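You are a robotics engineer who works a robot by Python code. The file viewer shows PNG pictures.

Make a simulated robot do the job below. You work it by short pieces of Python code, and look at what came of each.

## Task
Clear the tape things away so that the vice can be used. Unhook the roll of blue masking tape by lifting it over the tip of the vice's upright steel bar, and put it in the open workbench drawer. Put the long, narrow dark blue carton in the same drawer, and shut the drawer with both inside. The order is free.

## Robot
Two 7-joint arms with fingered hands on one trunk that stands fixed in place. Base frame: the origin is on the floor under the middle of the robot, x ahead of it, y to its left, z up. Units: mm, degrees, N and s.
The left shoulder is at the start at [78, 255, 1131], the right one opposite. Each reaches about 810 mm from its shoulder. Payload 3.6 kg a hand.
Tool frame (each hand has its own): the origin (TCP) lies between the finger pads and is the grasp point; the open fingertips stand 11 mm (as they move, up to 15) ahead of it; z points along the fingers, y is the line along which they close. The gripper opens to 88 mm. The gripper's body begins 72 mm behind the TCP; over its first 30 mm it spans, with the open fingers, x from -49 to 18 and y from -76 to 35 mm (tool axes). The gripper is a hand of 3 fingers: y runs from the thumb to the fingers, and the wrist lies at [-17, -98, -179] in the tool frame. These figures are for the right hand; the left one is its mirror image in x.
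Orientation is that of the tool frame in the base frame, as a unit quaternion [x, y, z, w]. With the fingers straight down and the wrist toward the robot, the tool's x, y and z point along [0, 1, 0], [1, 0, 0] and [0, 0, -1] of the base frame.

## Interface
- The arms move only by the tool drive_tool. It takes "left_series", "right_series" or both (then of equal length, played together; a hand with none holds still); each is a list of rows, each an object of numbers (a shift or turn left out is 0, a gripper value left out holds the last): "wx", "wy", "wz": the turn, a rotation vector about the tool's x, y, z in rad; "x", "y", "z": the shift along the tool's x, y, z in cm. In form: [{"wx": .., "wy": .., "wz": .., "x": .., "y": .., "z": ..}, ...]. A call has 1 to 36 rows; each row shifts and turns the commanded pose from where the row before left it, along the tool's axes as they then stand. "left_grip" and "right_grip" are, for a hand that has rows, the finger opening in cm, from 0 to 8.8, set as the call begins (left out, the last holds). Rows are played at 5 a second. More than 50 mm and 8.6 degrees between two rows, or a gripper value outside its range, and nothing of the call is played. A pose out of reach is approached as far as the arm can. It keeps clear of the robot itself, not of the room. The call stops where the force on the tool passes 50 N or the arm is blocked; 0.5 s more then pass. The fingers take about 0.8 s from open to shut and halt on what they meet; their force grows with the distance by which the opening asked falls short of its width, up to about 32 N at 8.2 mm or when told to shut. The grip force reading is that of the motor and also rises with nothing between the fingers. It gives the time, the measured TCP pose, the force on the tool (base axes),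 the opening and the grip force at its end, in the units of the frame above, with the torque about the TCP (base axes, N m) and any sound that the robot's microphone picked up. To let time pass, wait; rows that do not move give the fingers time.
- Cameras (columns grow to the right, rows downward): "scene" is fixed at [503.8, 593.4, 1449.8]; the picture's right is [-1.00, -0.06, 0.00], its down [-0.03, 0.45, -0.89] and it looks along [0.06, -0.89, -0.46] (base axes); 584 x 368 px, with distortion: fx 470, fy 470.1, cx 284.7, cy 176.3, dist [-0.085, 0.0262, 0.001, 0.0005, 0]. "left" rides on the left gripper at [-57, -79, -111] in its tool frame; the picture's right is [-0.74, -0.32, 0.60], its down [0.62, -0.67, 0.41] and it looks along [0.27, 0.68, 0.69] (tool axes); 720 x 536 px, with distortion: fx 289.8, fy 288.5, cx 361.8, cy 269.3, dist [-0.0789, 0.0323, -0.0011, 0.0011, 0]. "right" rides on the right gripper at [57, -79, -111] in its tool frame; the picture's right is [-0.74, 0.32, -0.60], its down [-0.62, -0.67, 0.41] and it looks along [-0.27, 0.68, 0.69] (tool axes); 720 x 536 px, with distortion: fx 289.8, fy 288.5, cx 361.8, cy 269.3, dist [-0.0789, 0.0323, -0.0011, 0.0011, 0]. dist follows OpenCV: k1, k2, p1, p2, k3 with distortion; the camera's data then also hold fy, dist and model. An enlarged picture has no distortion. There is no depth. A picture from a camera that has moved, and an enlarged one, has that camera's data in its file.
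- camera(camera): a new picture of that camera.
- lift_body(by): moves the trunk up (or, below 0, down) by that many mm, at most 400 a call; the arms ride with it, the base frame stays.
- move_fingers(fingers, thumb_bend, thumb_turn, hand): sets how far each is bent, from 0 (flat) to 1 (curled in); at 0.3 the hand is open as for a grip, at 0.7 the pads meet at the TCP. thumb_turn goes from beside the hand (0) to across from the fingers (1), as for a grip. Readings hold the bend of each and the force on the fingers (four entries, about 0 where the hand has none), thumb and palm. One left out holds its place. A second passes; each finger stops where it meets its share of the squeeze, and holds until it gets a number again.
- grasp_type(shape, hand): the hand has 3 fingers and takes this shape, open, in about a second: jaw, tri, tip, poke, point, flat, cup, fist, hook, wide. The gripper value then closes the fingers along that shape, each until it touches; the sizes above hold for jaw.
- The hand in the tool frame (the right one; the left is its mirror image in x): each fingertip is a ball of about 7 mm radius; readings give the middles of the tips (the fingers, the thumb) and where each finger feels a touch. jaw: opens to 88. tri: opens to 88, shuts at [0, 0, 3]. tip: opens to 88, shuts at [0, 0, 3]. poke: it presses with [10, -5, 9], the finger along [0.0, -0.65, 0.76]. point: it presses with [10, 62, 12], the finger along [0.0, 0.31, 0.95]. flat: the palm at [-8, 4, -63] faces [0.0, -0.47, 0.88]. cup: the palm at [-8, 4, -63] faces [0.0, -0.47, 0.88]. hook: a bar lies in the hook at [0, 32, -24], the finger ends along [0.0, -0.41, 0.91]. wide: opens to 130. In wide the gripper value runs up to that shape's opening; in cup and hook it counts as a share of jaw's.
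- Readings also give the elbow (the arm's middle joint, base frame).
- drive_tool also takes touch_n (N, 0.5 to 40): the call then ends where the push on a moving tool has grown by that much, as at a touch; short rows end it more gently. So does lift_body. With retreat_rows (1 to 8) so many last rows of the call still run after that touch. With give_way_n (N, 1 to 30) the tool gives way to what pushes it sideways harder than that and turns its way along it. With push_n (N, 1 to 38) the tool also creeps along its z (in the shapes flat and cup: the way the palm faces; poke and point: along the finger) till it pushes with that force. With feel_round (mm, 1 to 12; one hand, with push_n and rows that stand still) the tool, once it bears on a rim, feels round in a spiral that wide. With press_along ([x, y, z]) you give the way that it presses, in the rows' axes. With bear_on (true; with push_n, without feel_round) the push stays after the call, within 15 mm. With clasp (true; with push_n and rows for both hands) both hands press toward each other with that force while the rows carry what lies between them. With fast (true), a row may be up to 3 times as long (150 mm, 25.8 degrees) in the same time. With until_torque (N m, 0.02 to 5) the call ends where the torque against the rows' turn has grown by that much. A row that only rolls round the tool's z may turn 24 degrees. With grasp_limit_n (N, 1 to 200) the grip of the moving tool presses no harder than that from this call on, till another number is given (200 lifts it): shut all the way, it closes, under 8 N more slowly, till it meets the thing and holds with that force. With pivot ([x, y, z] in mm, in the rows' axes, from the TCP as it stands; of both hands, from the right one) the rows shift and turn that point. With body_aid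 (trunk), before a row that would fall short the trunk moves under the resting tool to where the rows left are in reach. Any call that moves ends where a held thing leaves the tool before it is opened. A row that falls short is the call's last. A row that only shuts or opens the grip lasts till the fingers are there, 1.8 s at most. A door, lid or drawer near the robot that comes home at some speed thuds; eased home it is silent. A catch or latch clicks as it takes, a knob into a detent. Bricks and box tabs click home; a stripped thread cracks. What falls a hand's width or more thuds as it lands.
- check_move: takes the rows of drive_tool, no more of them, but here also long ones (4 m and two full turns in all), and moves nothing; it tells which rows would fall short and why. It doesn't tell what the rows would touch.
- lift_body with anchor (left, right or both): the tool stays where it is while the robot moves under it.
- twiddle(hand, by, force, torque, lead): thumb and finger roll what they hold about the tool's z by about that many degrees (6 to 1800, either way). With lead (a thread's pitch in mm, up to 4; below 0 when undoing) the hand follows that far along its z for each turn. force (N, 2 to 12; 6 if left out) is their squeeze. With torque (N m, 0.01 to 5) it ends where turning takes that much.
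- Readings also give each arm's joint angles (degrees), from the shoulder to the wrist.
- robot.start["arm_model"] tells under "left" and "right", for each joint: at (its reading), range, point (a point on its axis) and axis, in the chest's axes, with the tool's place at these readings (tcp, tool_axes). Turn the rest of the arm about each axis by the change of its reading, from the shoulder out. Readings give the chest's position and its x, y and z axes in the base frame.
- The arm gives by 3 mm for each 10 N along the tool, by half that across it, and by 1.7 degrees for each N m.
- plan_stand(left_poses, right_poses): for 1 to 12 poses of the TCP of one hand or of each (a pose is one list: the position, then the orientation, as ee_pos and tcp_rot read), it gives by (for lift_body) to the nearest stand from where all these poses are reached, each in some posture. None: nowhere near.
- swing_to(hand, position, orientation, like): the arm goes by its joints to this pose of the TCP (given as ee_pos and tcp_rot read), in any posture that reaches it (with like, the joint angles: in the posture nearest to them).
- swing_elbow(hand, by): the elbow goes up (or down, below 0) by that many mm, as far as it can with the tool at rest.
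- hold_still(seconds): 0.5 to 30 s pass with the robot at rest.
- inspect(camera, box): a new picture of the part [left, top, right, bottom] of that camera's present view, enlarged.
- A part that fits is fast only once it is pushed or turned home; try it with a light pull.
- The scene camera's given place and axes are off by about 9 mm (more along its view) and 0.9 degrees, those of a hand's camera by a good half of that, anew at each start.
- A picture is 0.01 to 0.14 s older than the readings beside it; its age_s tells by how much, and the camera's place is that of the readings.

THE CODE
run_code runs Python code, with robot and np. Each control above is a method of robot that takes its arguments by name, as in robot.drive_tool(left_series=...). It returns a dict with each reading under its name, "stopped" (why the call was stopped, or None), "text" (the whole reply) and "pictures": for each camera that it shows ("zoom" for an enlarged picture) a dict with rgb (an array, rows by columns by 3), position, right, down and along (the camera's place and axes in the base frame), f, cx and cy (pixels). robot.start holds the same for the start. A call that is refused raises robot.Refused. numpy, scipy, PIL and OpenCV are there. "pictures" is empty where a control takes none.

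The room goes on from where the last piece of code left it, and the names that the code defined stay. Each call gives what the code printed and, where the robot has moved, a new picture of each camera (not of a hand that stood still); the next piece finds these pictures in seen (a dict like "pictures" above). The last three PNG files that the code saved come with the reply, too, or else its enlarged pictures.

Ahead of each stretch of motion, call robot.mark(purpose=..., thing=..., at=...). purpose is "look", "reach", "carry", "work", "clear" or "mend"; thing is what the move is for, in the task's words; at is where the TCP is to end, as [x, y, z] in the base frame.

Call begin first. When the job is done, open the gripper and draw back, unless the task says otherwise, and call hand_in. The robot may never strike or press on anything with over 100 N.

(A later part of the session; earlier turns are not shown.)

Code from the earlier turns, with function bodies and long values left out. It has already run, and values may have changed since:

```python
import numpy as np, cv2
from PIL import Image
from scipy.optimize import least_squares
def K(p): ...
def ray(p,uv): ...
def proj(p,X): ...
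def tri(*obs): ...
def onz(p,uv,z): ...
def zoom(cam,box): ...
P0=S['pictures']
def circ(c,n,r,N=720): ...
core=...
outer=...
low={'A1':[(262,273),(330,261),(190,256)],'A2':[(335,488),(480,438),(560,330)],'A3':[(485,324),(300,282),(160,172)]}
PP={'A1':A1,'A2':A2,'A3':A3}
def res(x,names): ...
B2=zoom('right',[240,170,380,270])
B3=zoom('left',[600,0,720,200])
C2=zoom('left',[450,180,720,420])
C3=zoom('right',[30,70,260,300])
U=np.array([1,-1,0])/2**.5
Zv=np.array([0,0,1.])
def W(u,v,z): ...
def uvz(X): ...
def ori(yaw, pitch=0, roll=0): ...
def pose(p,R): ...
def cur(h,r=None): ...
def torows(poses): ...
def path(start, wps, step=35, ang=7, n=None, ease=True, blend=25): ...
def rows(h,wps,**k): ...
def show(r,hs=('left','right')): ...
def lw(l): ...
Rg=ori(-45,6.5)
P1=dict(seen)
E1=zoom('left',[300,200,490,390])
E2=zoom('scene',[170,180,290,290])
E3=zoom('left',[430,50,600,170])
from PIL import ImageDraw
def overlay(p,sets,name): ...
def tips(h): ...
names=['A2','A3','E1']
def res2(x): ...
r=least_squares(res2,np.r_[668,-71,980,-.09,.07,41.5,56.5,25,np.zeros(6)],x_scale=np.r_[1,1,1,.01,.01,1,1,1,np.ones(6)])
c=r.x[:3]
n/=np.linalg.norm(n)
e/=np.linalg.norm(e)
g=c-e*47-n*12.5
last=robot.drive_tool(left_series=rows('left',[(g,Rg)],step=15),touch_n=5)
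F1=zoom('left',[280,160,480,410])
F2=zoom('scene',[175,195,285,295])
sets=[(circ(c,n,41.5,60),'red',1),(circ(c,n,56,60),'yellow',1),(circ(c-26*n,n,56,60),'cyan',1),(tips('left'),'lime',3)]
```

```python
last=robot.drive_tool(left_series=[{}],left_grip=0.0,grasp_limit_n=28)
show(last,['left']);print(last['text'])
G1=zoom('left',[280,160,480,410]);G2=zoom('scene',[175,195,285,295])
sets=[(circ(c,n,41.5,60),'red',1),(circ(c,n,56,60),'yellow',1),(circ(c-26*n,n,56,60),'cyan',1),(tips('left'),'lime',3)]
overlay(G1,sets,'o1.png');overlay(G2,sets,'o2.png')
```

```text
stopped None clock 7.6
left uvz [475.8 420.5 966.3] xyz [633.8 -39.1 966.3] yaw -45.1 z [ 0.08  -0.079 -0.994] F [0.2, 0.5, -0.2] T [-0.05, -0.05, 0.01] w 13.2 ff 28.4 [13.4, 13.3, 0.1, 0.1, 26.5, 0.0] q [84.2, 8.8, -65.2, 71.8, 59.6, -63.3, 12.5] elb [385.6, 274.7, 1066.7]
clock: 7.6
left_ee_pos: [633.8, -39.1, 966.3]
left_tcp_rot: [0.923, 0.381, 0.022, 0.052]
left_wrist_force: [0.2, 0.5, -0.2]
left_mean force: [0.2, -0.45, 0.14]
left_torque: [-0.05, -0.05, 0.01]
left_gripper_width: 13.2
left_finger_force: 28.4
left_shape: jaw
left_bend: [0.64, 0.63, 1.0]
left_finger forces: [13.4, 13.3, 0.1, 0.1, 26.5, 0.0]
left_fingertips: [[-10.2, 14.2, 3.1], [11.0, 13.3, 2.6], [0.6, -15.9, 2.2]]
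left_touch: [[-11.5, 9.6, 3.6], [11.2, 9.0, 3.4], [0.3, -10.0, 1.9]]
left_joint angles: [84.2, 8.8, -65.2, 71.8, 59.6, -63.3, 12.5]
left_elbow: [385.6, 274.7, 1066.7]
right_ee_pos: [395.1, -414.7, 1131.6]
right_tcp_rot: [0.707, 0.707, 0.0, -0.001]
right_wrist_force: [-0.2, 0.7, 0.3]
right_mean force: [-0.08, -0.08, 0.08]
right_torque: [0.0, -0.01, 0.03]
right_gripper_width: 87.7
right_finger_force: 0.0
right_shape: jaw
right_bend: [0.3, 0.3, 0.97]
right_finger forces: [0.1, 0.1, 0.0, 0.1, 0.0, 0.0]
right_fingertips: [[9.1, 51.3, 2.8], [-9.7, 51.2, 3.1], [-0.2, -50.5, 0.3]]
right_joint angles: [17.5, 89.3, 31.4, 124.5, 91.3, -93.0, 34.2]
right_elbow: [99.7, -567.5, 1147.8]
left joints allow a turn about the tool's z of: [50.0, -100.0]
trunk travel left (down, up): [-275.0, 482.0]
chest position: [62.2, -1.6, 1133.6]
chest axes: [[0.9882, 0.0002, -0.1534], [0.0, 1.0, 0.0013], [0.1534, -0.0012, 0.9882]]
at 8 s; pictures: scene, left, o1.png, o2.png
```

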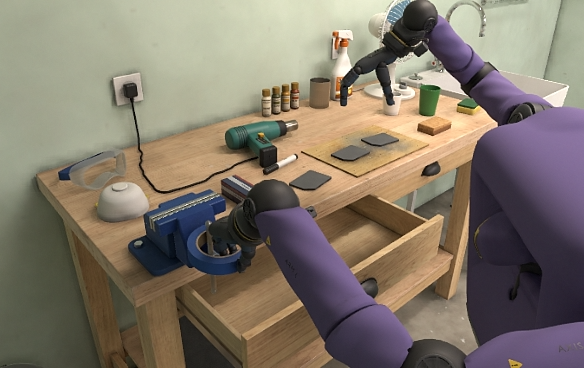

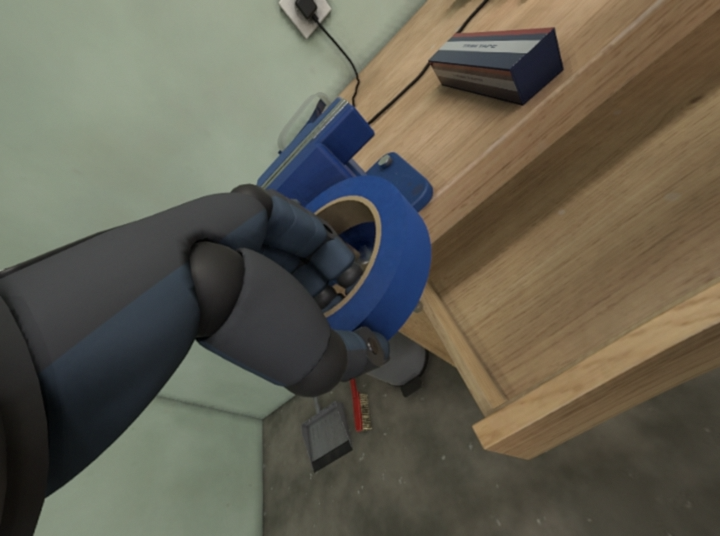

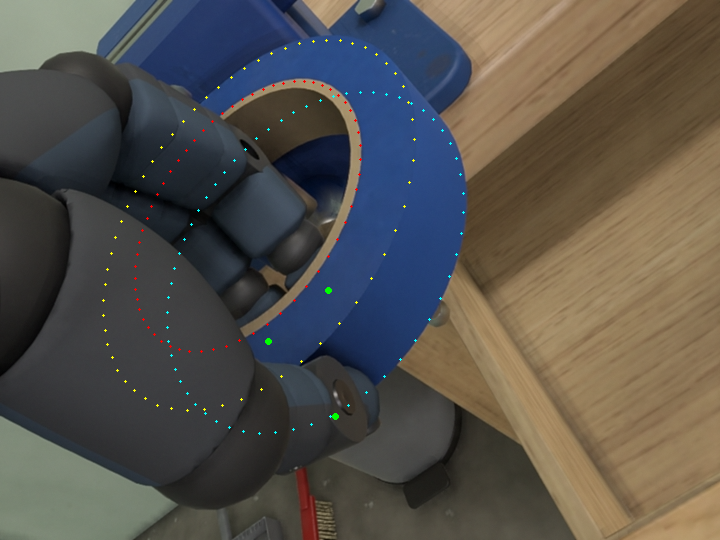

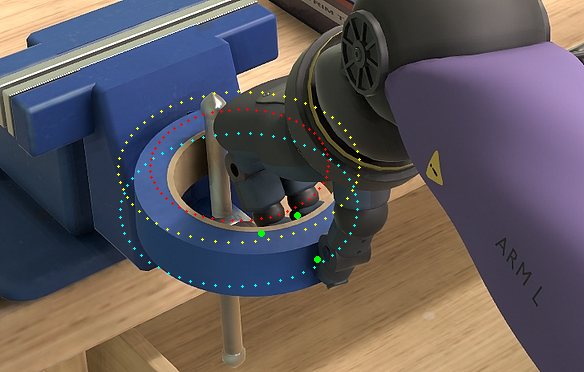

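```python
p0,Ra=cur('left')
far=p0+94*e
Rl=ori(-45,1.0)
p1=far-94*U+Zv*5
p2=p1+Zv*20+U*1.0
p3=p1+Zv*62+U*3
print(uvz(p0),uvz(p1),uvz(p3))
robot.mark(purpose='carry',thing='roll of blue masking tape',at=list(map(float,W(553,290,733))))
last=robot.drive_tool(left_series=rows('left',[(p1,Rl),(p2,Rl),(p3,Rl)],step=9,ang=3,blend=4),touch_n=9)
show(last,['left']);print(last['left_touch'] if 'left_touch' in last else None)
G1=zoom('left',[280,160,480,410]);G2=zoom('scene',[165,160,295,290])
```

```text
[475.8 420.5 966.3] [475.3 420.4 980.7] [ 478.3  420.4 1042.7]
stopped None clock 11.4
left uvz [ 478.4  421.3 1041.9] xyz [ 636.2  -40.4 1041.9] yaw -45.2 z [ 0.012 -0.013 -1.   ] F [0.3, 0.8, -1.1] T [0.03, 0.06, -0.04] w 12.6 ff 27.8 [13.7, 13.1, 0.0, 0.1, 26.5, 0.0] q [95.2, 3.6, -63.2, 61.7, 67.7, -73.6, 8.7] elb [389.8, 245.1, 1125.1]
[[-10.7, 9.9, 2.6], [10.6, 10.4, 2.7], [0.3, -10.3, 2.4]]
at 11 s; pictures: scene, left, 039_zoom.png, 040_zoom.png
```

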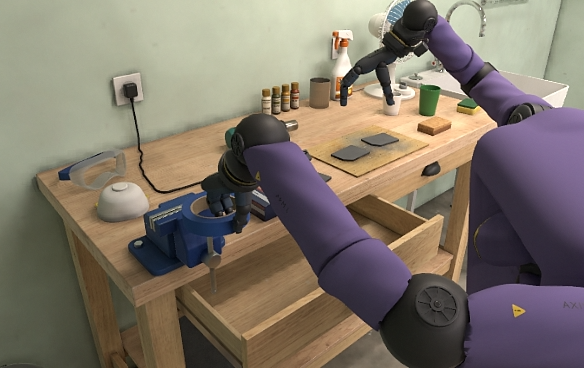

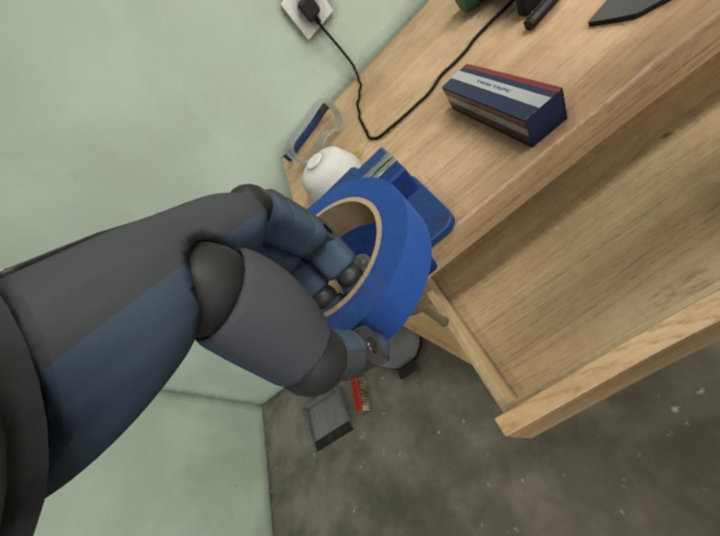

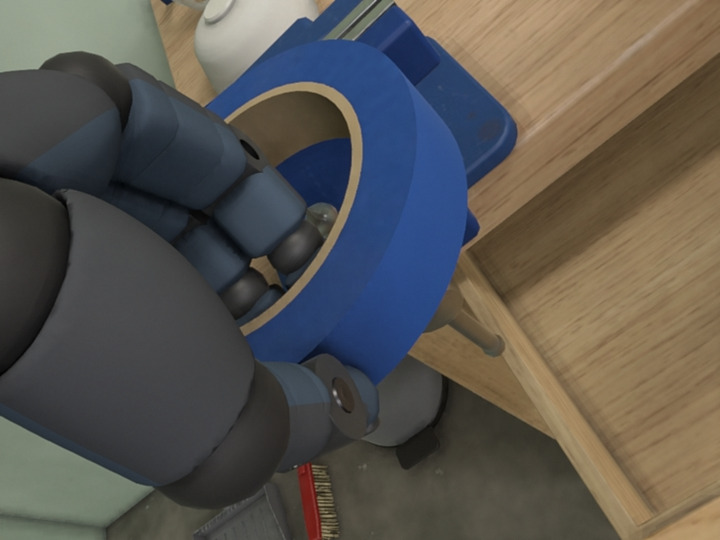

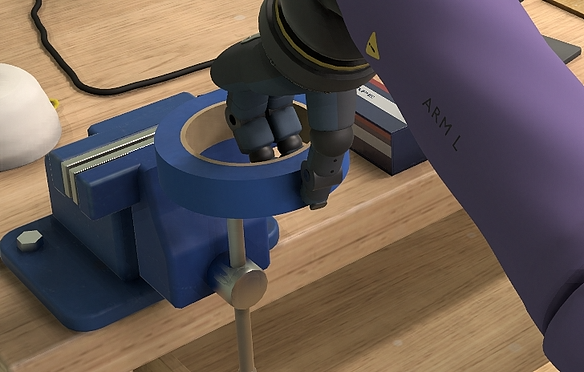

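```python
P2=dict(seen)
L0,L1,L2=P0['left'],P1['left'],P2['left']
print('front outer top corner',uvz(tri((C2,(148,358)),(L1,(503,446)),(L2,(505,436)),(C3,(158,66)))[0]))
print('front inner top corner',uvz(tri((C2,(152,334)),(L1,(493,425)),(L2,(495,419)),(C3,(198,74)))[0]))
print('bench under edge',uvz(onz(L2,(440,271),840)),uvz(onz(L2,(700,57),840)),uvz(onz(L1,(465,255),840)))
print('inner board top',uvz(onz(L2,(520,401),795)),uvz(onz(L1,(522,404),795)))
Rl=ori(-45,1.5)
rw=rows('left',[(W(484,340,1042),Rl),(W(497,292,1030),Rl)],step=30)
print(robot.check_move(left_series=rw)['text'])
last=robot.drive_tool(left_series=rw)
show(last,['left'])
```

```text
front outer top corner [435.3 434.3 818.5]
front inner top corner [451.9 433.1 821.3]
bench under edge [620.9 389.5 840. ] [633.6  51.5 840. ] [617.5 354.2 840. ]
inner board top [458.8 406.5 795. ] [462.  403.6 795. ]
every row is in reach
left fingertips at the last pose, as now bent (base frame): [[560.0, -163.0, 1027.0], [574.0, -149.0, 1027.0], [546.0, -136.0, 1028.0]]
stopped None clock 13.3
left uvz [ 496.   289.8 1029.6] xyz [ 555.6 -145.8 1029.6] yaw -45.2 z [ 0.02  -0.018 -1.   ] F [-0.7, 0.0, -0.6] T [0.02, 0.01, 0.0] w 12.4 ff 28.0 [13.5, 13.2, 0.1, 0.1, 26.3, 0.0] q [99.6, -4.3, -76.4, 70.0, 67.3, -69.0, 30.1] elb [388.1, 204.5, 1144.7]
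at 13 s; pictures: scene, left
```

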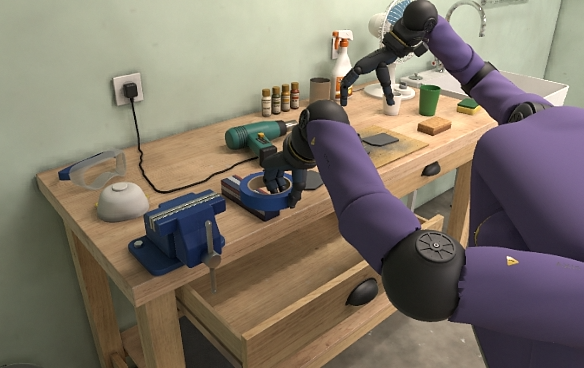

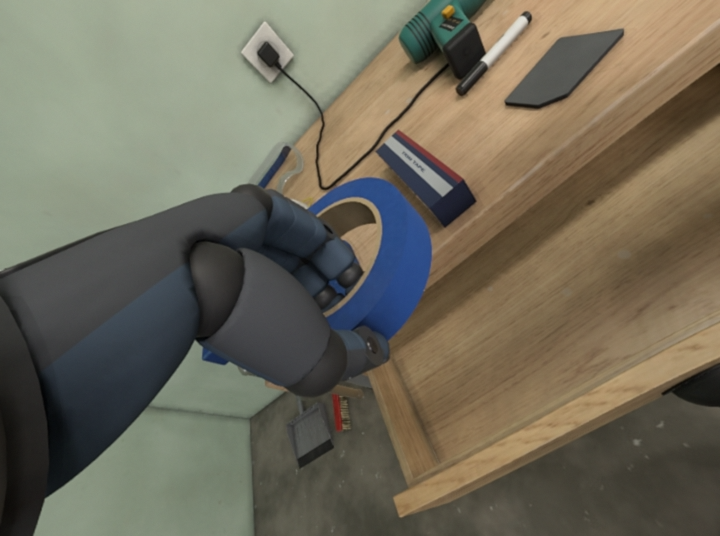

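```python
P3=dict(seen)
last=robot.lift_body(by=-150)
show(last);print(last['chest position'],last['chest axes'])
Rp_=ori(-45,1.5)
print(robot.check_move(left_series=rows('left',[(W(502,290,815),Rp_),(W(545,290,775),Rp_),(W(548,290,728),Rp_)],step=25))['text'])
```

```text
stopped None clock 15.7
left uvz [497.2 290.4 882.6] xyz [ 556.9 -146.2  882.6] yaw -45.1 z [ 0.02  -0.018 -1.   ] F [0.3, 0.7, -1.4] T [0.04, 0.04, 0.01] w 12.4 ff 28.2 [13.6, 13.1, 0.1, 0.0, 26.2, 0.1] q [92.7, -8.9, -56.3, 85.8, 45.7, -91.1, 31.2] elb [437.2, 179.8, 909.8]
right uvz [572.6 -14.1 982.5] xyz [ 394.9 -414.9  982.5] yaw -0.1 z [ 0.     0.003 -1.   ] F [0.4, -0.1, -0.4] T [-0.02, 0.02, 0.04] w 87.7 ff 0.1 [0.0, 0.1, 0.0, 0.1, 0.0, 0.0] q [36.3, 77.1, 38.9, 131.9, 93.8, -112.5, 36.4] elb [179.3, -561.5, 936.1]
[124.7, -1.0, 983.6] [[0.9493, 0.0005, -0.3144], [0.0, 1.0, 0.0016], [0.3144, -0.0015, 0.9493]]
every row is in reach
left fingertips at the last pose, as now bent (base frame): [[596.0, -199.0, 723.0], [610.0, -185.0, 723.0], [582.0, -172.0, 723.0]]
at 16 s; pictures: scene, right, left
```

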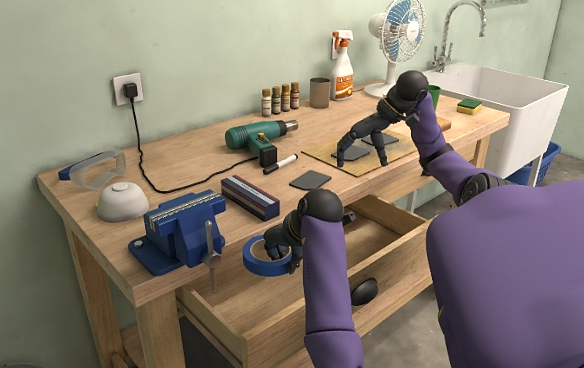

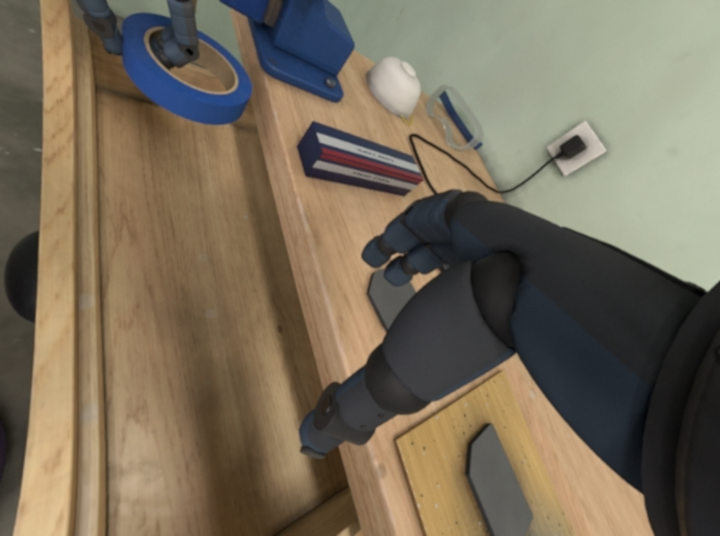

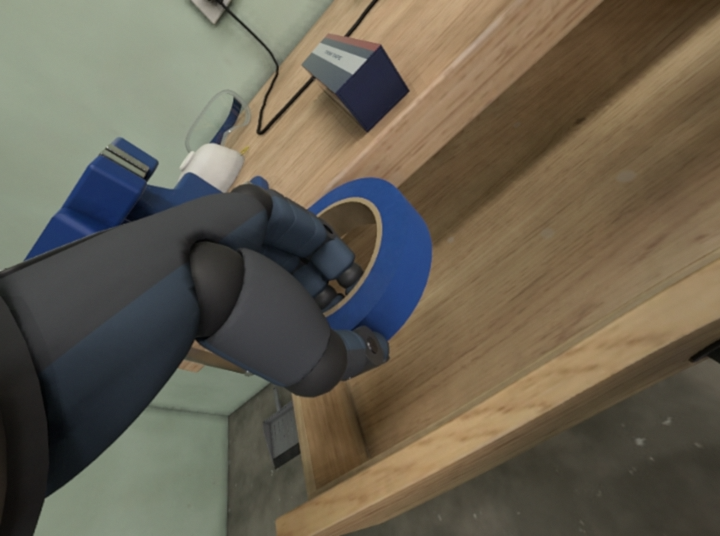

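```python
P4=dict(seen)
last=robot.drive_tool(left_series=rows('left',[(W(502,290,803),Rp_),(W(546,290,772),Rp_),(W(548,290,750),Rp_)],step=22,blend=14))
show(last,['left'])
if not last['stopped']:
    last=robot.drive_tool(left_series=rows('left',[(W(548,290,722),Rp_)],step=4,ease=False),touch_n=3)
    show(last,['left']);print(last.get('left_touch'))
```

```text
stopped None clock 18.1
left uvz [546.7 291.2 746.6] xyz [ 592.5 -180.7  746.6] yaw -45.1 z [ 0.018 -0.017 -1.   ] F [-0.3, 0.0, -0.7] T [0.02, 0.02, 0.03] w 12.3 ff 28.3 [14.0, 13.3, 0.0, 0.1, 26.6, 0.0] q [97.4, -8.5, -85.3, 69.9, 55.0, -60.3, 38.2] elb [435.9, 178.8, 920.8]
stopped stopped in row 6 (left hand): the force on the tool changed by as much as was asked; the commanded pose now lies on the row's line, as far along as the tool got clock 19.8
left uvz [547.  289.3 735.4] xyz [ 591.4 -182.2  735.4] yaw -45.1 z [ 0.02  -0.018 -1.   ] F [0.1, 0.3, -0.4] T [-0.01, -0.01, -0.01] w 12.6 ff 27.4 [14.6, 13.1, 0.0, 0.0, 26.8, 0.0] q [95.9, -8.9, -85.8, 69.0, 53.6, -59.2, 38.2] elb [437.7, 177.6, 912.5]
[[-11.8, 9.4, 3.0], [10.9, 8.8, 2.8], [-1.1, -10.0, 2.5]]
at 20 s; pictures: scene, left
```

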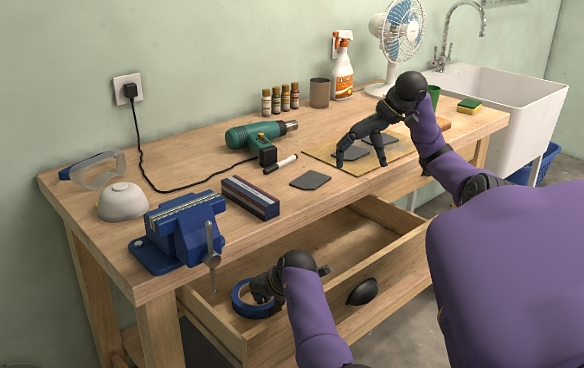

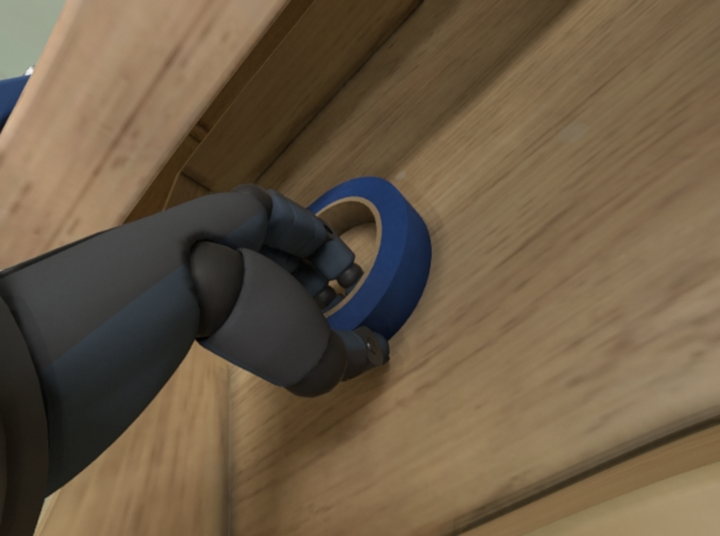

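```python
Lw=W(400,370,900)
p0,_=cur('left')
rw=rows('left',[(p0+Zv*60-U*3,Rp_),(W(505,305,875),Rp_),(Lw,ori(-45,15))],step=28,blend=25)
print(len(rw),robot.check_move(left_series=rw)['text'])
robot.mark(purpose='clear',thing='roll of blue masking tape',at=list(map(float,Lw)))
last=robot.drive_tool(left_series=[{},{},{}]+rw,left_grip=3.8)
show(last)
H1=zoom('right',[285,105,435,215])
```

```text
12 every row is in reach
left fingertips at the last pose, as now bent (base frame): [[548.0, -38.0, 899.0], [562.0, -24.0, 899.0], [536.0, -12.0, 893.0]]
stopped None clock 24.7
left uvz [400.7 371.6 898.8] xyz [546.1 -20.6 898.8] yaw -44.5 z [ 0.175 -0.182 -0.967] F [-0.3, 1.0, -0.3] T [0.02, 0.0, -0.03] w 37.8 ff 0.1 [0.0, 0.0, 0.0, 0.1, 0.1, 0.0] q [108.9, 27.4, -76.9, 117.3, 58.6, -65.7, 50.9] elb [429.2, 372.3, 988.8]
right uvz [573.2 -12.  982. ] xyz [ 396.8 -413.8  982. ] yaw 0.0 z [-0.003  0.003 -1.   ] F [-0.3, 0.0, 0.6] T [-0.02, -0.02, -0.03] w 87.7 ff 0.1 [0.1, 0.0, 0.0, 0.0, 0.0, 0.0] q [36.1, 76.9, 38.8, 131.9, 93.5, -112.5, 36.2] elb [177.1, -562.7, 932.3]
at 25 s; pictures: scene, left, 053_zoom.png
```

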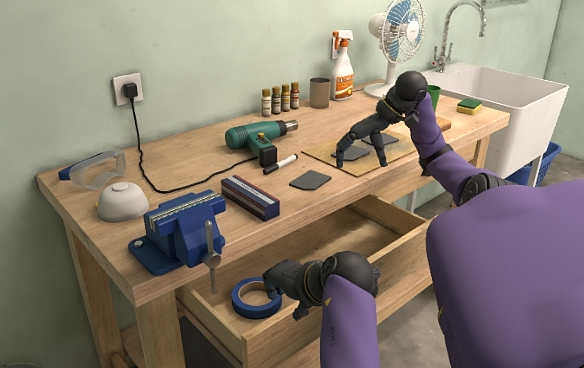

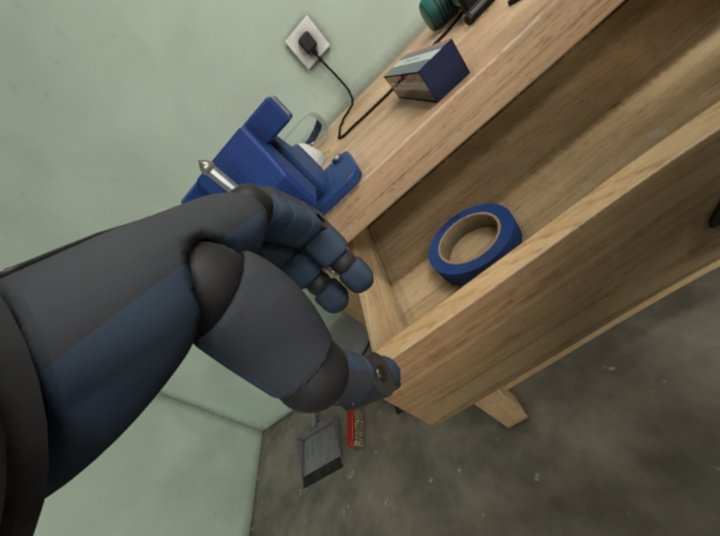

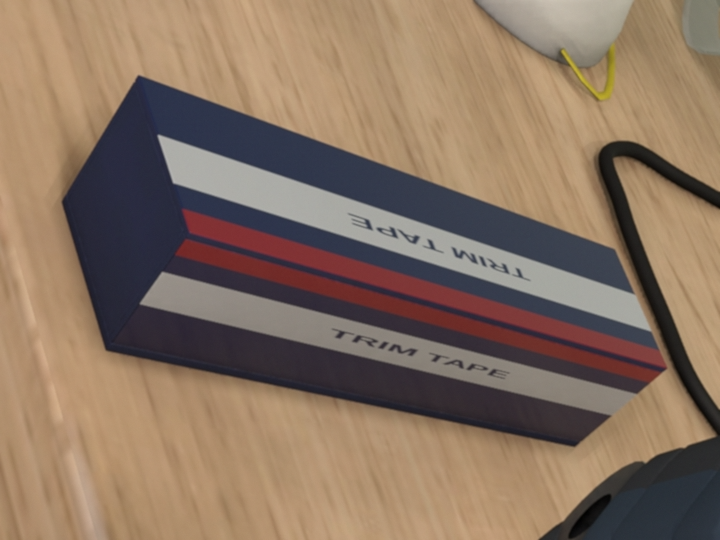

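```python
P5=dict(seen)
cs={'tnl':[(B2,(123,171)),(H1,(139,76)),(E3,(403,286)),(B3,(675,361))],
'tnr':[(B2,(154,311)),(H1,(189,236)),(E3,(573,137))],
'tfl':[(B2,(586,230)),(H1,(613,249)),(E3,(76,197)),(B3,(645,40))],
'tfr':[(B2,(624,339)),(H1,(667,369)),(E3,(181,91))],
'bnl':[(B2,(76,246)),(H1,(63,202)),(E3,(444,408)),(B3,(649,437))],
'bnr':[(B2,(105,378)),(H1,(107,350)),(E3,(604,278))]}
CC={}
for k,o in cs.items():
    X,er=tri(*o);CC[k]=X;print(k,uvz(X),er)
cc=np.mean([CC[k] for k in('tnl','tnr','tfl','tfr')],0);print(uvz(cc))
print('roll',uvz(onz(P5['left'],(472,236),747)))
gc=np.r_[cc[:2],900]
Rc=ori(45)
wp=[(gc+Zv*62,Rc),(gc,Rc),(gc+Zv*45,Rc),(W(545,100,945),ori(-45)),(W(548,100,742),ori(-45))]
print(robot.check_move(right_series=torows([cur('right')]+wp))['text'])
print(robot.check_move(right_series=torows(path(cur('right'),wp,step=40,ang=8)[:37]))['text'])
```

```text
tnl [646.  219.8 919.7] [0.9, 1.8, 0.7, 1.8]
tnr [645.3 174.7 919.4] [0.6, 1.5, 1.7]
tfl [815.1 221.  919.1] [0.6, 1.5, 0.9, 1.8]
tfr [814.9 176.1 919.3] [0.8, 0.9, 0.2]
bnl [646.3 219.6 880.6] [0.7, 1.9, 0.4, 2.1]
bnr [645.4 174.9 880.5] [0.5, 1.0, 0.6]
[730.3 197.9 919.4]
roll [587.9 283.5 747. ]
right hand would fall short: row 5 (row 5: joint 4 at its end (1 is at the shoulder); short by 102.0 mm and 0.0 degrees; another posture of the arm reaches the last pose; with body_aid the robot looks for a place from which the rows are in reach)
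right fingertips at the last pose, as now bent (base frame): [[500.0, -345.0, 740.0], [486.0, -359.0, 740.0], [420.0, -280.0, 742.0]]
right hand would fall short: row 25, 26 (row 25: joint 4 at its end (1 is at the shoulder); short by 19.0 mm and 0.0 degrees; another posture of the arm reaches the last pose; with body_aid the robot looks for a place from which the rows are in reach)
right fingertips at the last pose, as now bent (base frame): [[500.0, -345.0, 740.0], [486.0, -359.0, 740.0], [421.0, -280.0, 742.0]]
at 25 s; pictures: scene
```

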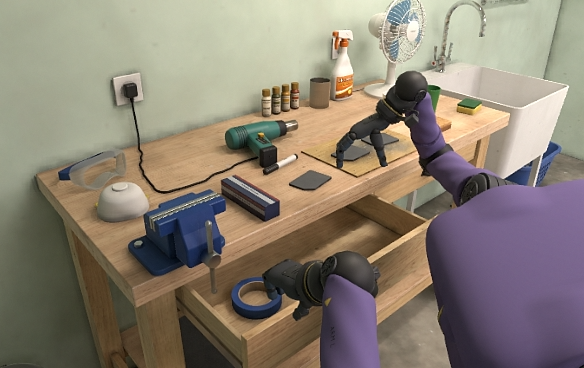

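```python
print('gun handle',uvz(tri((P5['scene'],(268,155)),(P3['left'],(465,50)))[0]),'marker',uvz(tri((P5['scene'],(266,171)),(P3['left'],(461,91)))[0]))
print(robot.plan_stand(right_poses=[pose(W(548,115,z),ori(-45)) for z in (745,790,830,880,950)])['text'])
gc=np.r_[cc[:2],901]
Rc=ori(45.3)
rw=rows('right',[(W(700,160,975),ori(38)),(gc+Zv*50,Rc)],step=38,ang=7)
print(len(rw),robot.check_move(right_series=rw)['text'])
robot.mark(purpose='reach',thing='long, narrow dark blue carton',at=list(map(float,gc)))
last=robot.drive_tool(right_series=rw,right_grip=7.0)
show(last,['right'])
J1=zoom('right',[250,150,490,420]);J2=zoom('scene',[190,130,320,240])
sets=[(np.array(list(CC.values())),'red',3),(tips('right'),'lime',3)]
overlay(J1,sets,'o1.png');overlay(J2,sets,'o2.png')
```

```text
gun handle [843.6  37.3 919.4] marker [798.4  82.4 902.4]
by: 0.0
10 every row is in reach
right fingertips at the last pose, as now bent (base frame): [[683.0, -332.0, 949.0], [698.0, -346.0, 949.0], [619.0, -412.0, 951.0]]
stopped None clock 27.8
right uvz [727.8 197.2 951.4] xyz [ 654.1 -375.2  951.4] yaw 45.3 z [ 0.005  0.007 -1.   ] F [-0.4, -0.3, 0.0] T [-0.01, -0.01, 0.01] w 66.7 ff 0.2 [0.0, 0.0, 0.0, 0.0, 0.0, 0.0] q [-27.0, 129.1, 44.9, 71.9, 140.4, -61.3, -40.5] elb [304.1, -480.9, 1110.9]
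at 28 s; pictures: scene, right, o1.png, o2.png
```

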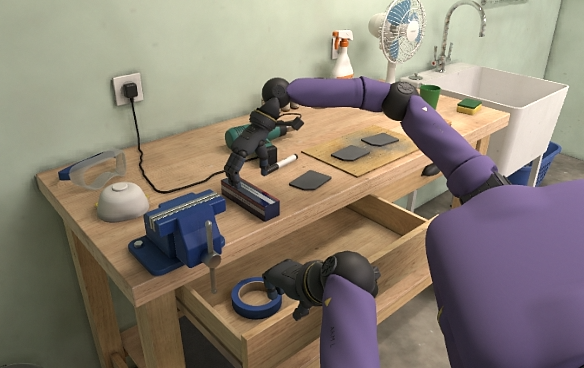

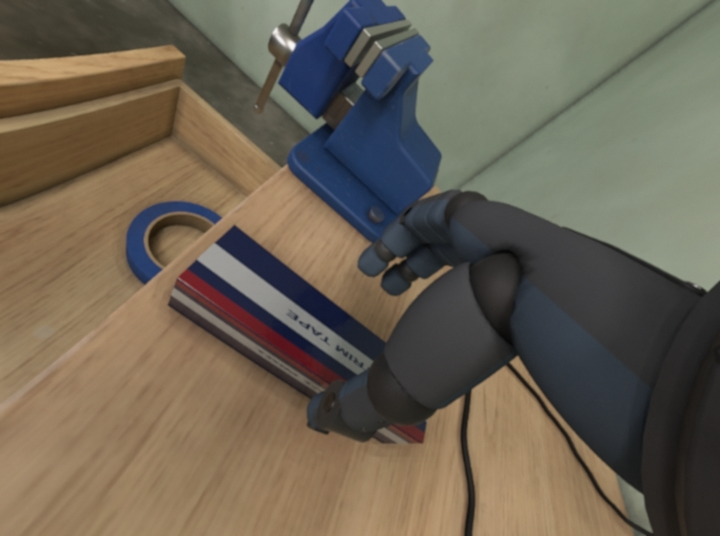

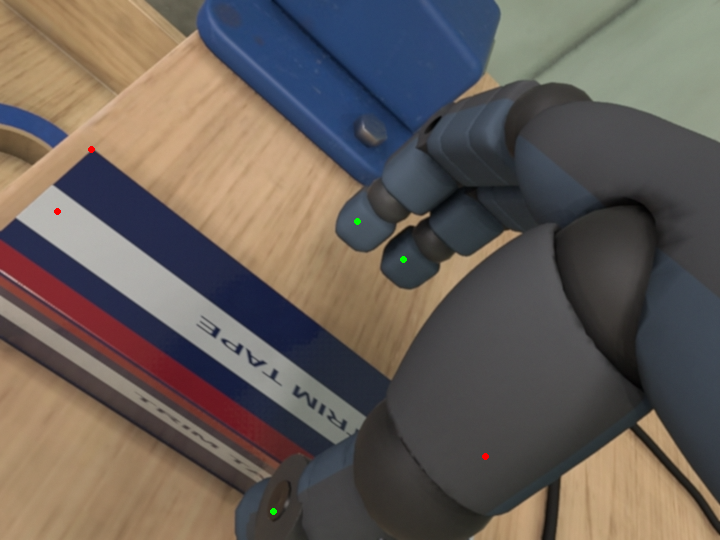

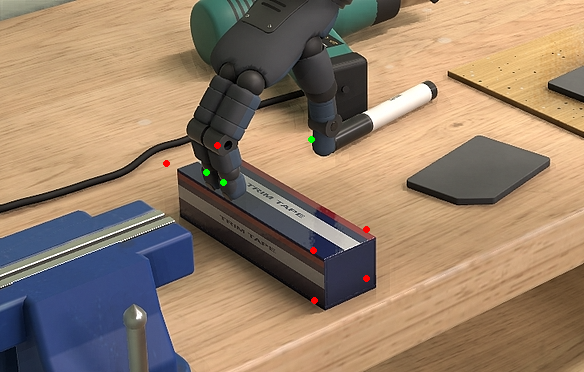

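```python
P6=dict(seen)
print(uvz(onz(P6['right'],(235,226),919.4)),uvz(onz(P6['right'],(174,287),919.4)),uvz(onz(P6['right'],(424,441),919.4)))
last=robot.drive_tool(right_series=rows('right',[(gc,Rc)],step=14))
show(last,['right'])
if not last['stopped'] and np.linalg.norm(last['right_wrist_force'])<3:
    last=robot.drive_tool(right_series=[{}],right_grip=0.0,grasp_limit_n=14)
    show(last,['right']);print(last.get('right_touch'),last['right_fingertips'])
```

```text
[646.8 220.1 919.4] [648.1 172.  919.4] [815.4 178.6 919.4]
stopped None clock 29.6
right uvz [731.6 195.3 901.7] xyz [ 655.4 -379.2  901.7] yaw 45.3 z [-0.006 -0.004 -1.   ] F [1.1, -0.1, 0.0] T [-0.01, -0.02, -0.03] w 66.7 ff 0.0 [0.1, 0.1, 0.0, 0.1, 0.0, 0.0] q [-31.2, 127.1, 44.0, 75.2, 138.8, -55.9, -41.8] elb [309.7, -494.6, 1095.3]
stopped None clock 31.3
right uvz [731.6 195.4 901.9] xyz [ 655.5 -379.1  901.9] yaw 45.3 z [-0.005 -0.007 -1.   ] F [0.4, 0.2, -0.7] T [0.01, -0.01, -0.01] w 39.8 ff 14.3 [6.2, 5.8, 0.0, 0.0, 11.9, 0.0] q [-31.2, 127.2, 44.0, 75.2, 138.8, -55.9, -41.7] elb [309.7, -494.6, 1095.3]
[[10.5, 23.1, 2.4], [-9.9, 23.4, 2.9], [-0.4, -21.3, 1.6]] [[10.0, 27.6, 2.8], [-9.6, 28.2, 1.7], [0.0, -27.4, 2.0]]
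at 31 s; pictures: scene, right
```

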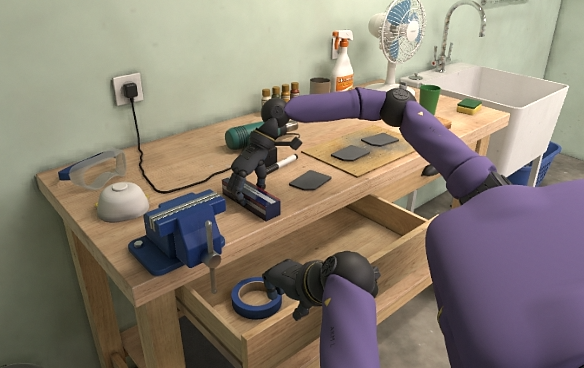

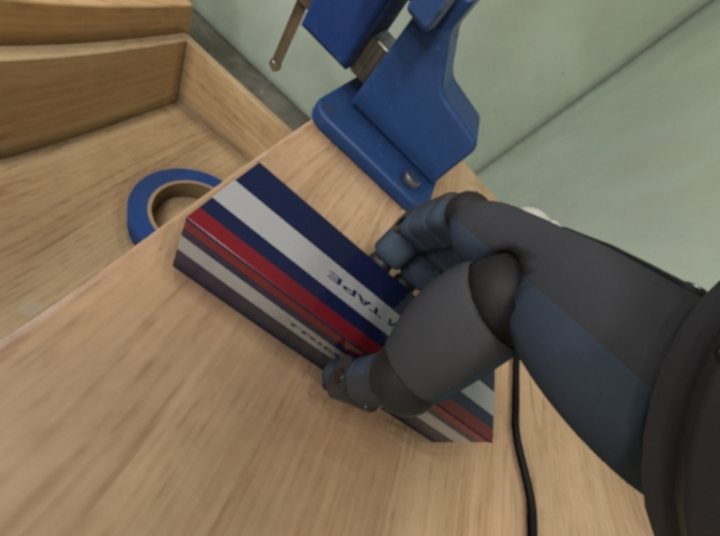

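```python
p0,Ra=cur('right')
for vv,yaw,uu in ((110,-45,548),(122,-45,552),(40,-45,552),(110,-35,552)):
    wp=[(p0+Zv*40,Ra),(W(uu,vv,945),ori(yaw)),(W(uu,vv,742),ori(yaw))]
    rw=rows('right',wp,step=32,ang=7)
    print(vv,yaw,len(rw),robot.check_move(right_series=rw)['text'])
```

```text
110 -45 23 every row is in reach
right fingertips at the last pose, as now bent (base frame): [[493.0, -321.0, 739.0], [479.0, -335.0, 739.0], [447.0, -289.0, 740.0]]
122 -45 23 every row is in reach
right fingertips at the last pose, as now bent (base frame): [[505.0, -315.0, 739.0], [490.0, -329.0, 739.0], [459.0, -283.0, 740.0]]
40 -45 23 right hand would fall short: row 17, 18, 19, 20, 21, 22, 23 (row 17: joint 4 at its end (1 is at the shoulder); short by 24.0 mm and 0.0 degrees; the last pose is in reach with the trunk moved by 50.0 mm; with body_aid the robot looks for a place from which the rows are in reach)
right fingertips at the last pose, as now bent (base frame): [[446.0, -373.0, 739.0], [432.0, -387.0, 739.0], [400.0, -341.0, 740.0]]
110 -35 22 right hand would fall short: row 19 (row 19: joint 4 at its end (1 is at the shoulder); short by 21.0 mm and 0.0 degrees; another posture of the arm reaches the last pose; with body_aid the robot looks for a place from which the rows are in reach)
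right fingertips at the last pose, as now bent (base frame): [[498.0, -318.0, 738.0], [486.0, -335.0, 738.0], [447.0, -295.0, 739.0]]
at 31 s; pictures: scene
```

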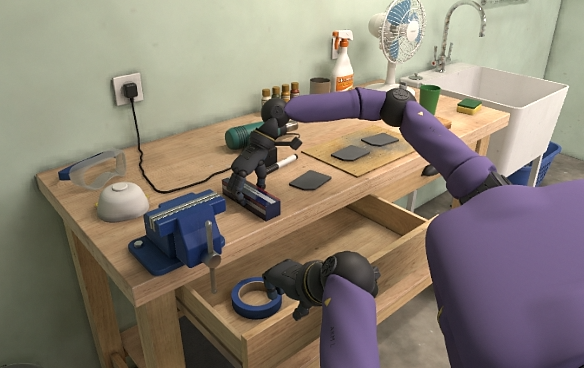

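```python
Rd=ori(-44.7)
gd=W(552,122,743)
robot.mark(purpose='carry',thing='long, narrow dark blue carton',at=list(map(float,gd)))
rw=rows('right',[(p0+Zv*45,Ra),(W(552,122,945),Rd),(W(552,122,895),Rd)],step=30,ang=6.5,blend=25)
print(len(rw),robot.check_move(right_series=rw)['text'])
last=robot.drive_tool(right_series=rw)
show(last);print(uvz(last['right_elbow']),last.get('right_touch'),last['chest position'])
```

```text
20 every row is in reach
right fingertips at the last pose, as now bent (base frame): [[505.0, -315.0, 891.0], [491.0, -329.0, 891.0], [459.0, -283.0, 892.0]]
stopped None clock 36.5
left uvz [400.5 371.8 898.8] xyz [546.1 -20.3 898.8] yaw -44.5 z [ 0.175 -0.182 -0.967] F [0.2, 0.6, 0.6] T [0.01, 0.02, -0.01] w 37.8 ff 0.1 [0.1, 0.1, 0.0, 0.1, 0.0, 0.0] q [109.0, 27.3, -76.8, 117.4, 58.6, -65.8, 50.9] elb [429.2, 372.3, 988.8]
right uvz [551.9 125.2 894.5] xyz [ 478.8 -301.7  894.5] yaw -45.0 z [ 0.  0. -1.] F [-0.1, -0.5, -0.8] T [-0.02, -0.01, 0.0] w 38.6 ff 14.5 [6.8, 6.4, 0.0, 0.0, 13.2, 0.0] q [-1.5, 134.8, 33.1, 137.7, 87.7, -78.2, 117.6] elb [239.0, -464.3, 1186.3]
[ 497.3 -159.3 1186.3] [[9.9, 21.6, 2.6], [-10.3, 21.7, 2.6], [1.2, -21.9, 2.7]] [125.1, -1.7, 982.6]
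at 36 s; pictures: scene, right
```

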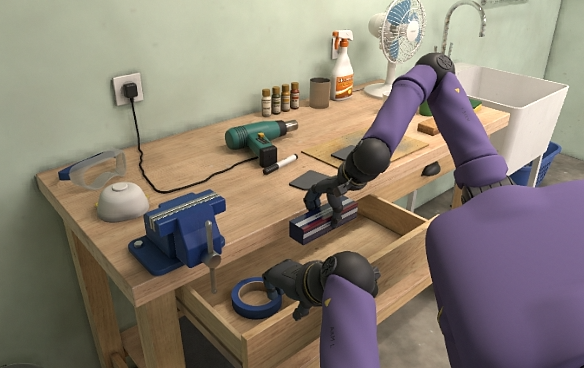

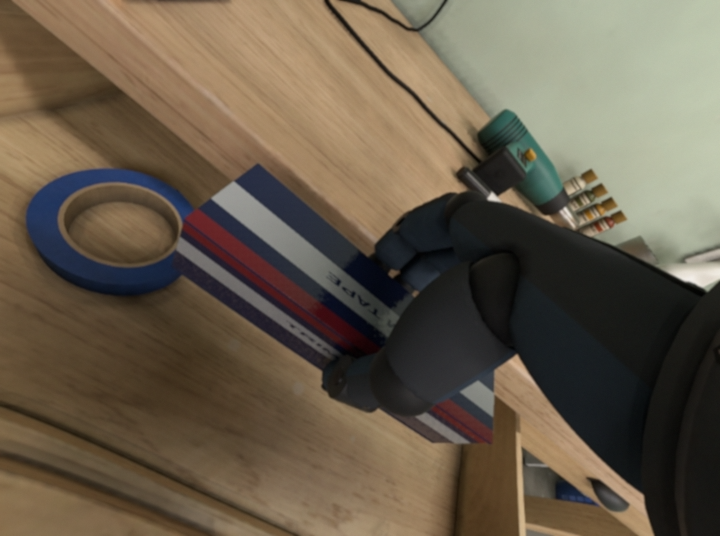

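```python
P7=dict(seen)
print('roll',uvz(onz(P7['right'],(120,224),748)),'carton end',uvz(onz(P7['right'],(258,164),912)),uvz(onz(P7['right'],(186,217),912)))
rw=rows('right',[(W(553,118,760),Rd)],step=25)
t=robot.check_move(right_series=rw+torows([(W(553,118,760),Rd),(W(553,118,735),Rd)]))['text'];print(t)
assert 'every row' in t
last=robot.drive_tool(right_series=rw)
show(last,['right'])
if not last['stopped']:
    p0,_=cur('right')
    last=robot.drive_tool(right_series=rows('right',[(np.r_[p0[:2],733],Rd)],step=3,ease=False),touch_n=3)
    show(last,['right']);print(last.get('right_touch'))
```

```text
roll [586.5 288.5 748. ] carton end [572.6 210.3 912. ] [529.8 210.5 912. ]
every row is in reach
right fingertips at the last pose, as now bent (base frame): [[500.0, -320.0, 732.0], [486.0, -334.0, 732.0], [454.0, -289.0, 733.0]]
stopped None clock 38.6
right uvz [553.4 117.4 758.2] xyz [ 474.3 -308.3  758.2] yaw -44.5 z [-0.002 -0.001 -1.   ] F [0.4, -0.9, -0.4] T [0.01, 0.02, 0.0] w 38.6 ff 14.2 [6.8, 6.3, 0.0, 0.1, 13.2, 0.0] q [-29.4, 131.9, 31.6, 141.9, 58.8, -79.2, 136.7] elb [318.4, -477.6, 1108.1]
stopped stopped in row 8 (right hand): the force on the tool changed by as much as was asked; the commanded pose now lies on the row's line, as far along as the tool got clock 40.7
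right uvz [552.4 116.8 743. ] xyz [ 473.2 -308.   743. ] yaw -45.0 z [-0.001  0.002 -1.   ] F [0.0, 0.1, -0.2] T [0.0, 0.02, 0.0] w 38.6 ff 13.8 [6.6, 6.6, 0.0, 0.1, 13.3, 0.0] q [-32.9, 132.9, 31.1, 141.1, 55.9, -78.9, 139.4] elb [327.6, -472.2, 1099.5]
[[10.0, 21.5, 2.8], [-10.2, 21.8, 2.7], [-0.2, -22.1, 1.9]]
at 41 s; pictures: scene, right
```

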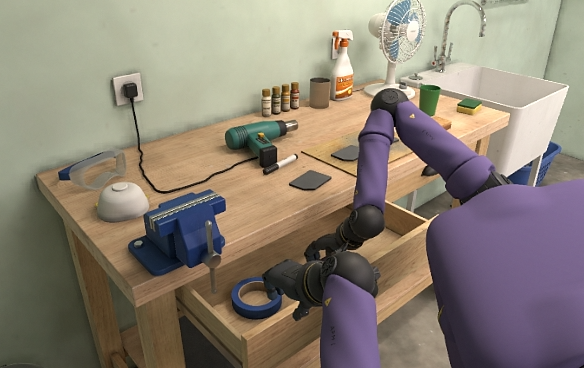

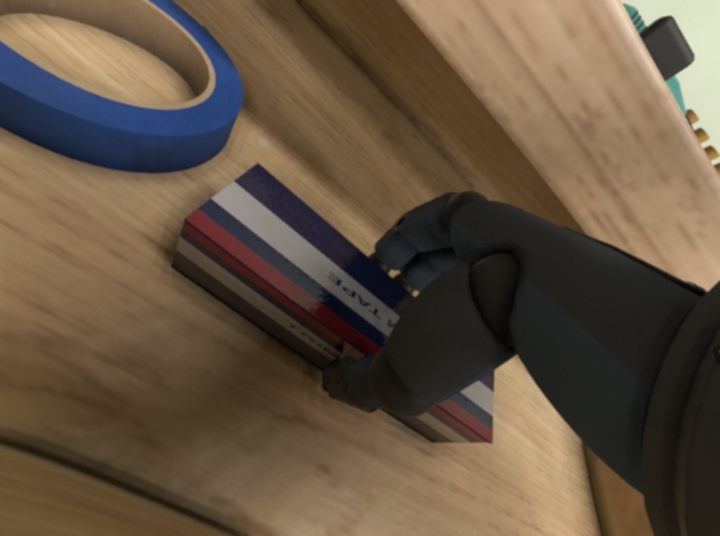

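```python
p0,Ra=cur('right')
Rw=W(562,110,935)
rw=rows('right',[(p0+Zv*70,Ra),(Rw,ori(-45))],step=30)
t=robot.check_move(right_series=rw)['text'];print(t)
assert 'every row' in t
robot.mark(purpose='clear',thing='long, narrow dark blue carton',at=list(map(float,Rw)))
last=robot.drive_tool(right_series=[{},{},{}]+rw,right_grip=6.2)
show(last)
K1=zoom('right',[440,380,720,536]);K2=zoom('scene',[380,130,520,240])
```

```text
every row is in reach
right fingertips at the last pose, as now bent (base frame): [[501.0, -332.0, 931.0], [487.0, -346.0, 931.0], [456.0, -301.0, 932.0]]
stopped None clock 44.2
left uvz [400.6 372.1 899.3] xyz [546.4 -20.2 899.3] yaw -44.5 z [ 0.175 -0.182 -0.967] F [-0.4, 0.7, 0.0] T [0.0, 0.03, 0.01] w 37.8 ff 0.1 [0.1, 0.0, 0.1, 0.1, 0.0, 0.1] q [109.4, 27.5, -77.5, 117.3, 58.7, -65.2, 51.2] elb [427.7, 374.1, 991.8]
right uvz [562.8 109.7 936.1] xyz [ 475.5 -320.4  936.1] yaw -45.0 z [-0.001  0.002 -1.   ] F [0.4, 0.7, -0.3] T [0.01, -0.01, -0.01] w 63.0 ff 0.1 [0.1, 0.0, 0.0, 0.1, 0.1, 0.0] q [-0.5, 126.0, 40.8, 134.4, 90.5, -88.8, 108.3] elb [223.6, -497.3, 1158.0]
at 44 s; pictures: scene, right, 081_zoom.png, 082_zoom.png
```

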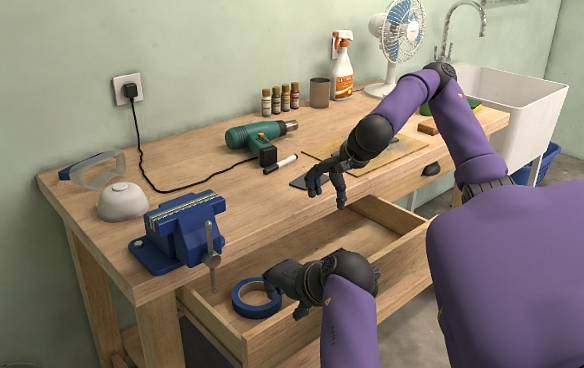

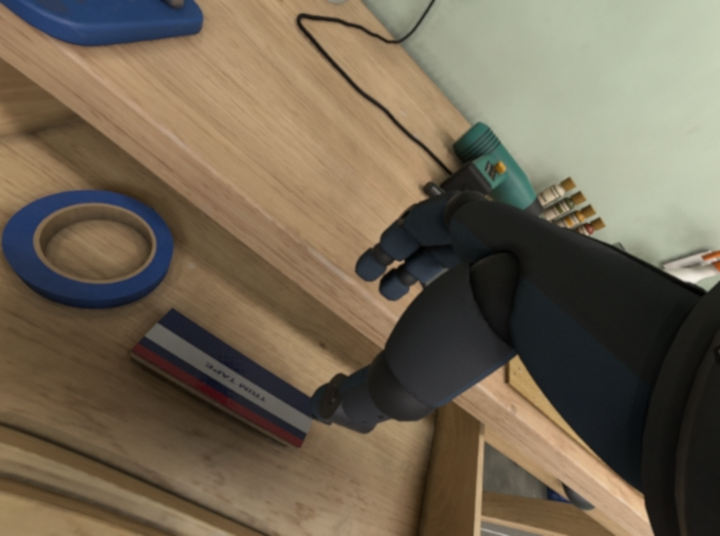

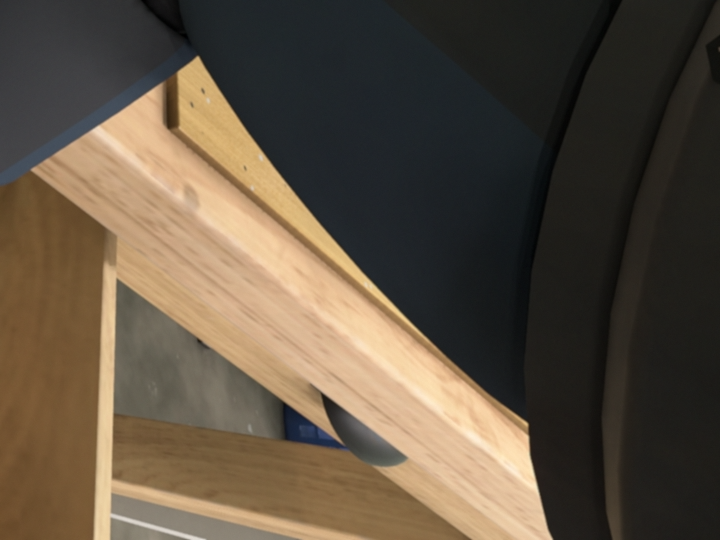

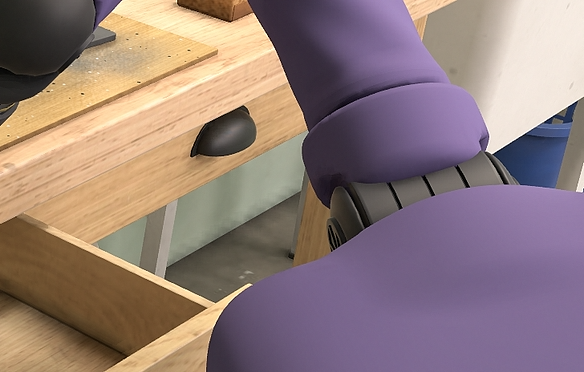

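```python
P8=dict(seen)
def line_uz(*obs):
    A=[];b=[]
    for p,uv in obs:
        o,v=ray(p,uv);o2=np.array([o@U,o[2]]);v2=np.array([v@U,v[2]]);nn=np.array([-v2[1],v2[0]]);nn/=np.linalg.norm(nn);A.append(nn);b.append(nn@o2)
    return np.linalg.lstsq(np.array(A),np.array(b),rcond=None)[0].round(1)
print('other drawer lower edge',line_uz((K2,(95-10,243-4)),(K2,(305-10,132-4)),(K1,(118,280)),(K1,(470,538))))
print('front lower-left corner',uvz(tri((P5['left'],(434,426)),(C2,(198,394)))[0]), 'line',line_uz((P5['left'],(434,426)),(P5['left'],(715,270)),(C2,(198,394))))
print('carton',[uvz(onz(P8['right'],q,761)) for q in ((174,309),(131,352),(300,447))])
for pitch in (50,60,70):
  for yaw in (-45,):
    Rq=ori(yaw,pitch)
    wp=[(W(398,280,830),ori(-45,(15+pitch)/2+8)),(W(405,205,772),Rq),(W(650,205,772),Rq)]
    rw=rows('left',wp,step=32,ang=7)
    print(pitch,len(rw),robot.check_move(left_series=rw)['text'])
```

```text
other drawer lower edge [711.  672.5]
front lower-left corner [434.9 433.3 706.1] line [436.2 697.9]
carton [array([574.3, 199.5, 761. ]), array([528.6, 200. , 761. ]), array([531.8,  33.3, 761. ])]
50 17 every row is in reach
left fingertips at the last pose, as now bent (base frame): [[611.0, -337.0, 789.0], [625.0, -322.0, 789.0], [592.0, -304.0, 749.0]]
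60 18 every row is in reach
left fingertips at the last pose, as now bent (base frame): [[609.0, -334.0, 792.0], [623.0, -320.0, 792.0], [595.0, -307.0, 746.0]]
70 18 left hand would fall short: row 18 (row 18: joint 2 at its end (1 is at the shoulder); short by 6.0 mm and 0.0 degrees; the last pose is in reach with the trunk moved by -50.0 mm; with body_aid the robot looks for a place from which the rows are in reach)
left fingertips at the last pose, as now bent (base frame): [[606.0, -331.0, 795.0], [620.0, -317.0, 795.0], [598.0, -310.0, 745.0]]
at 44 s; pictures: scene
```

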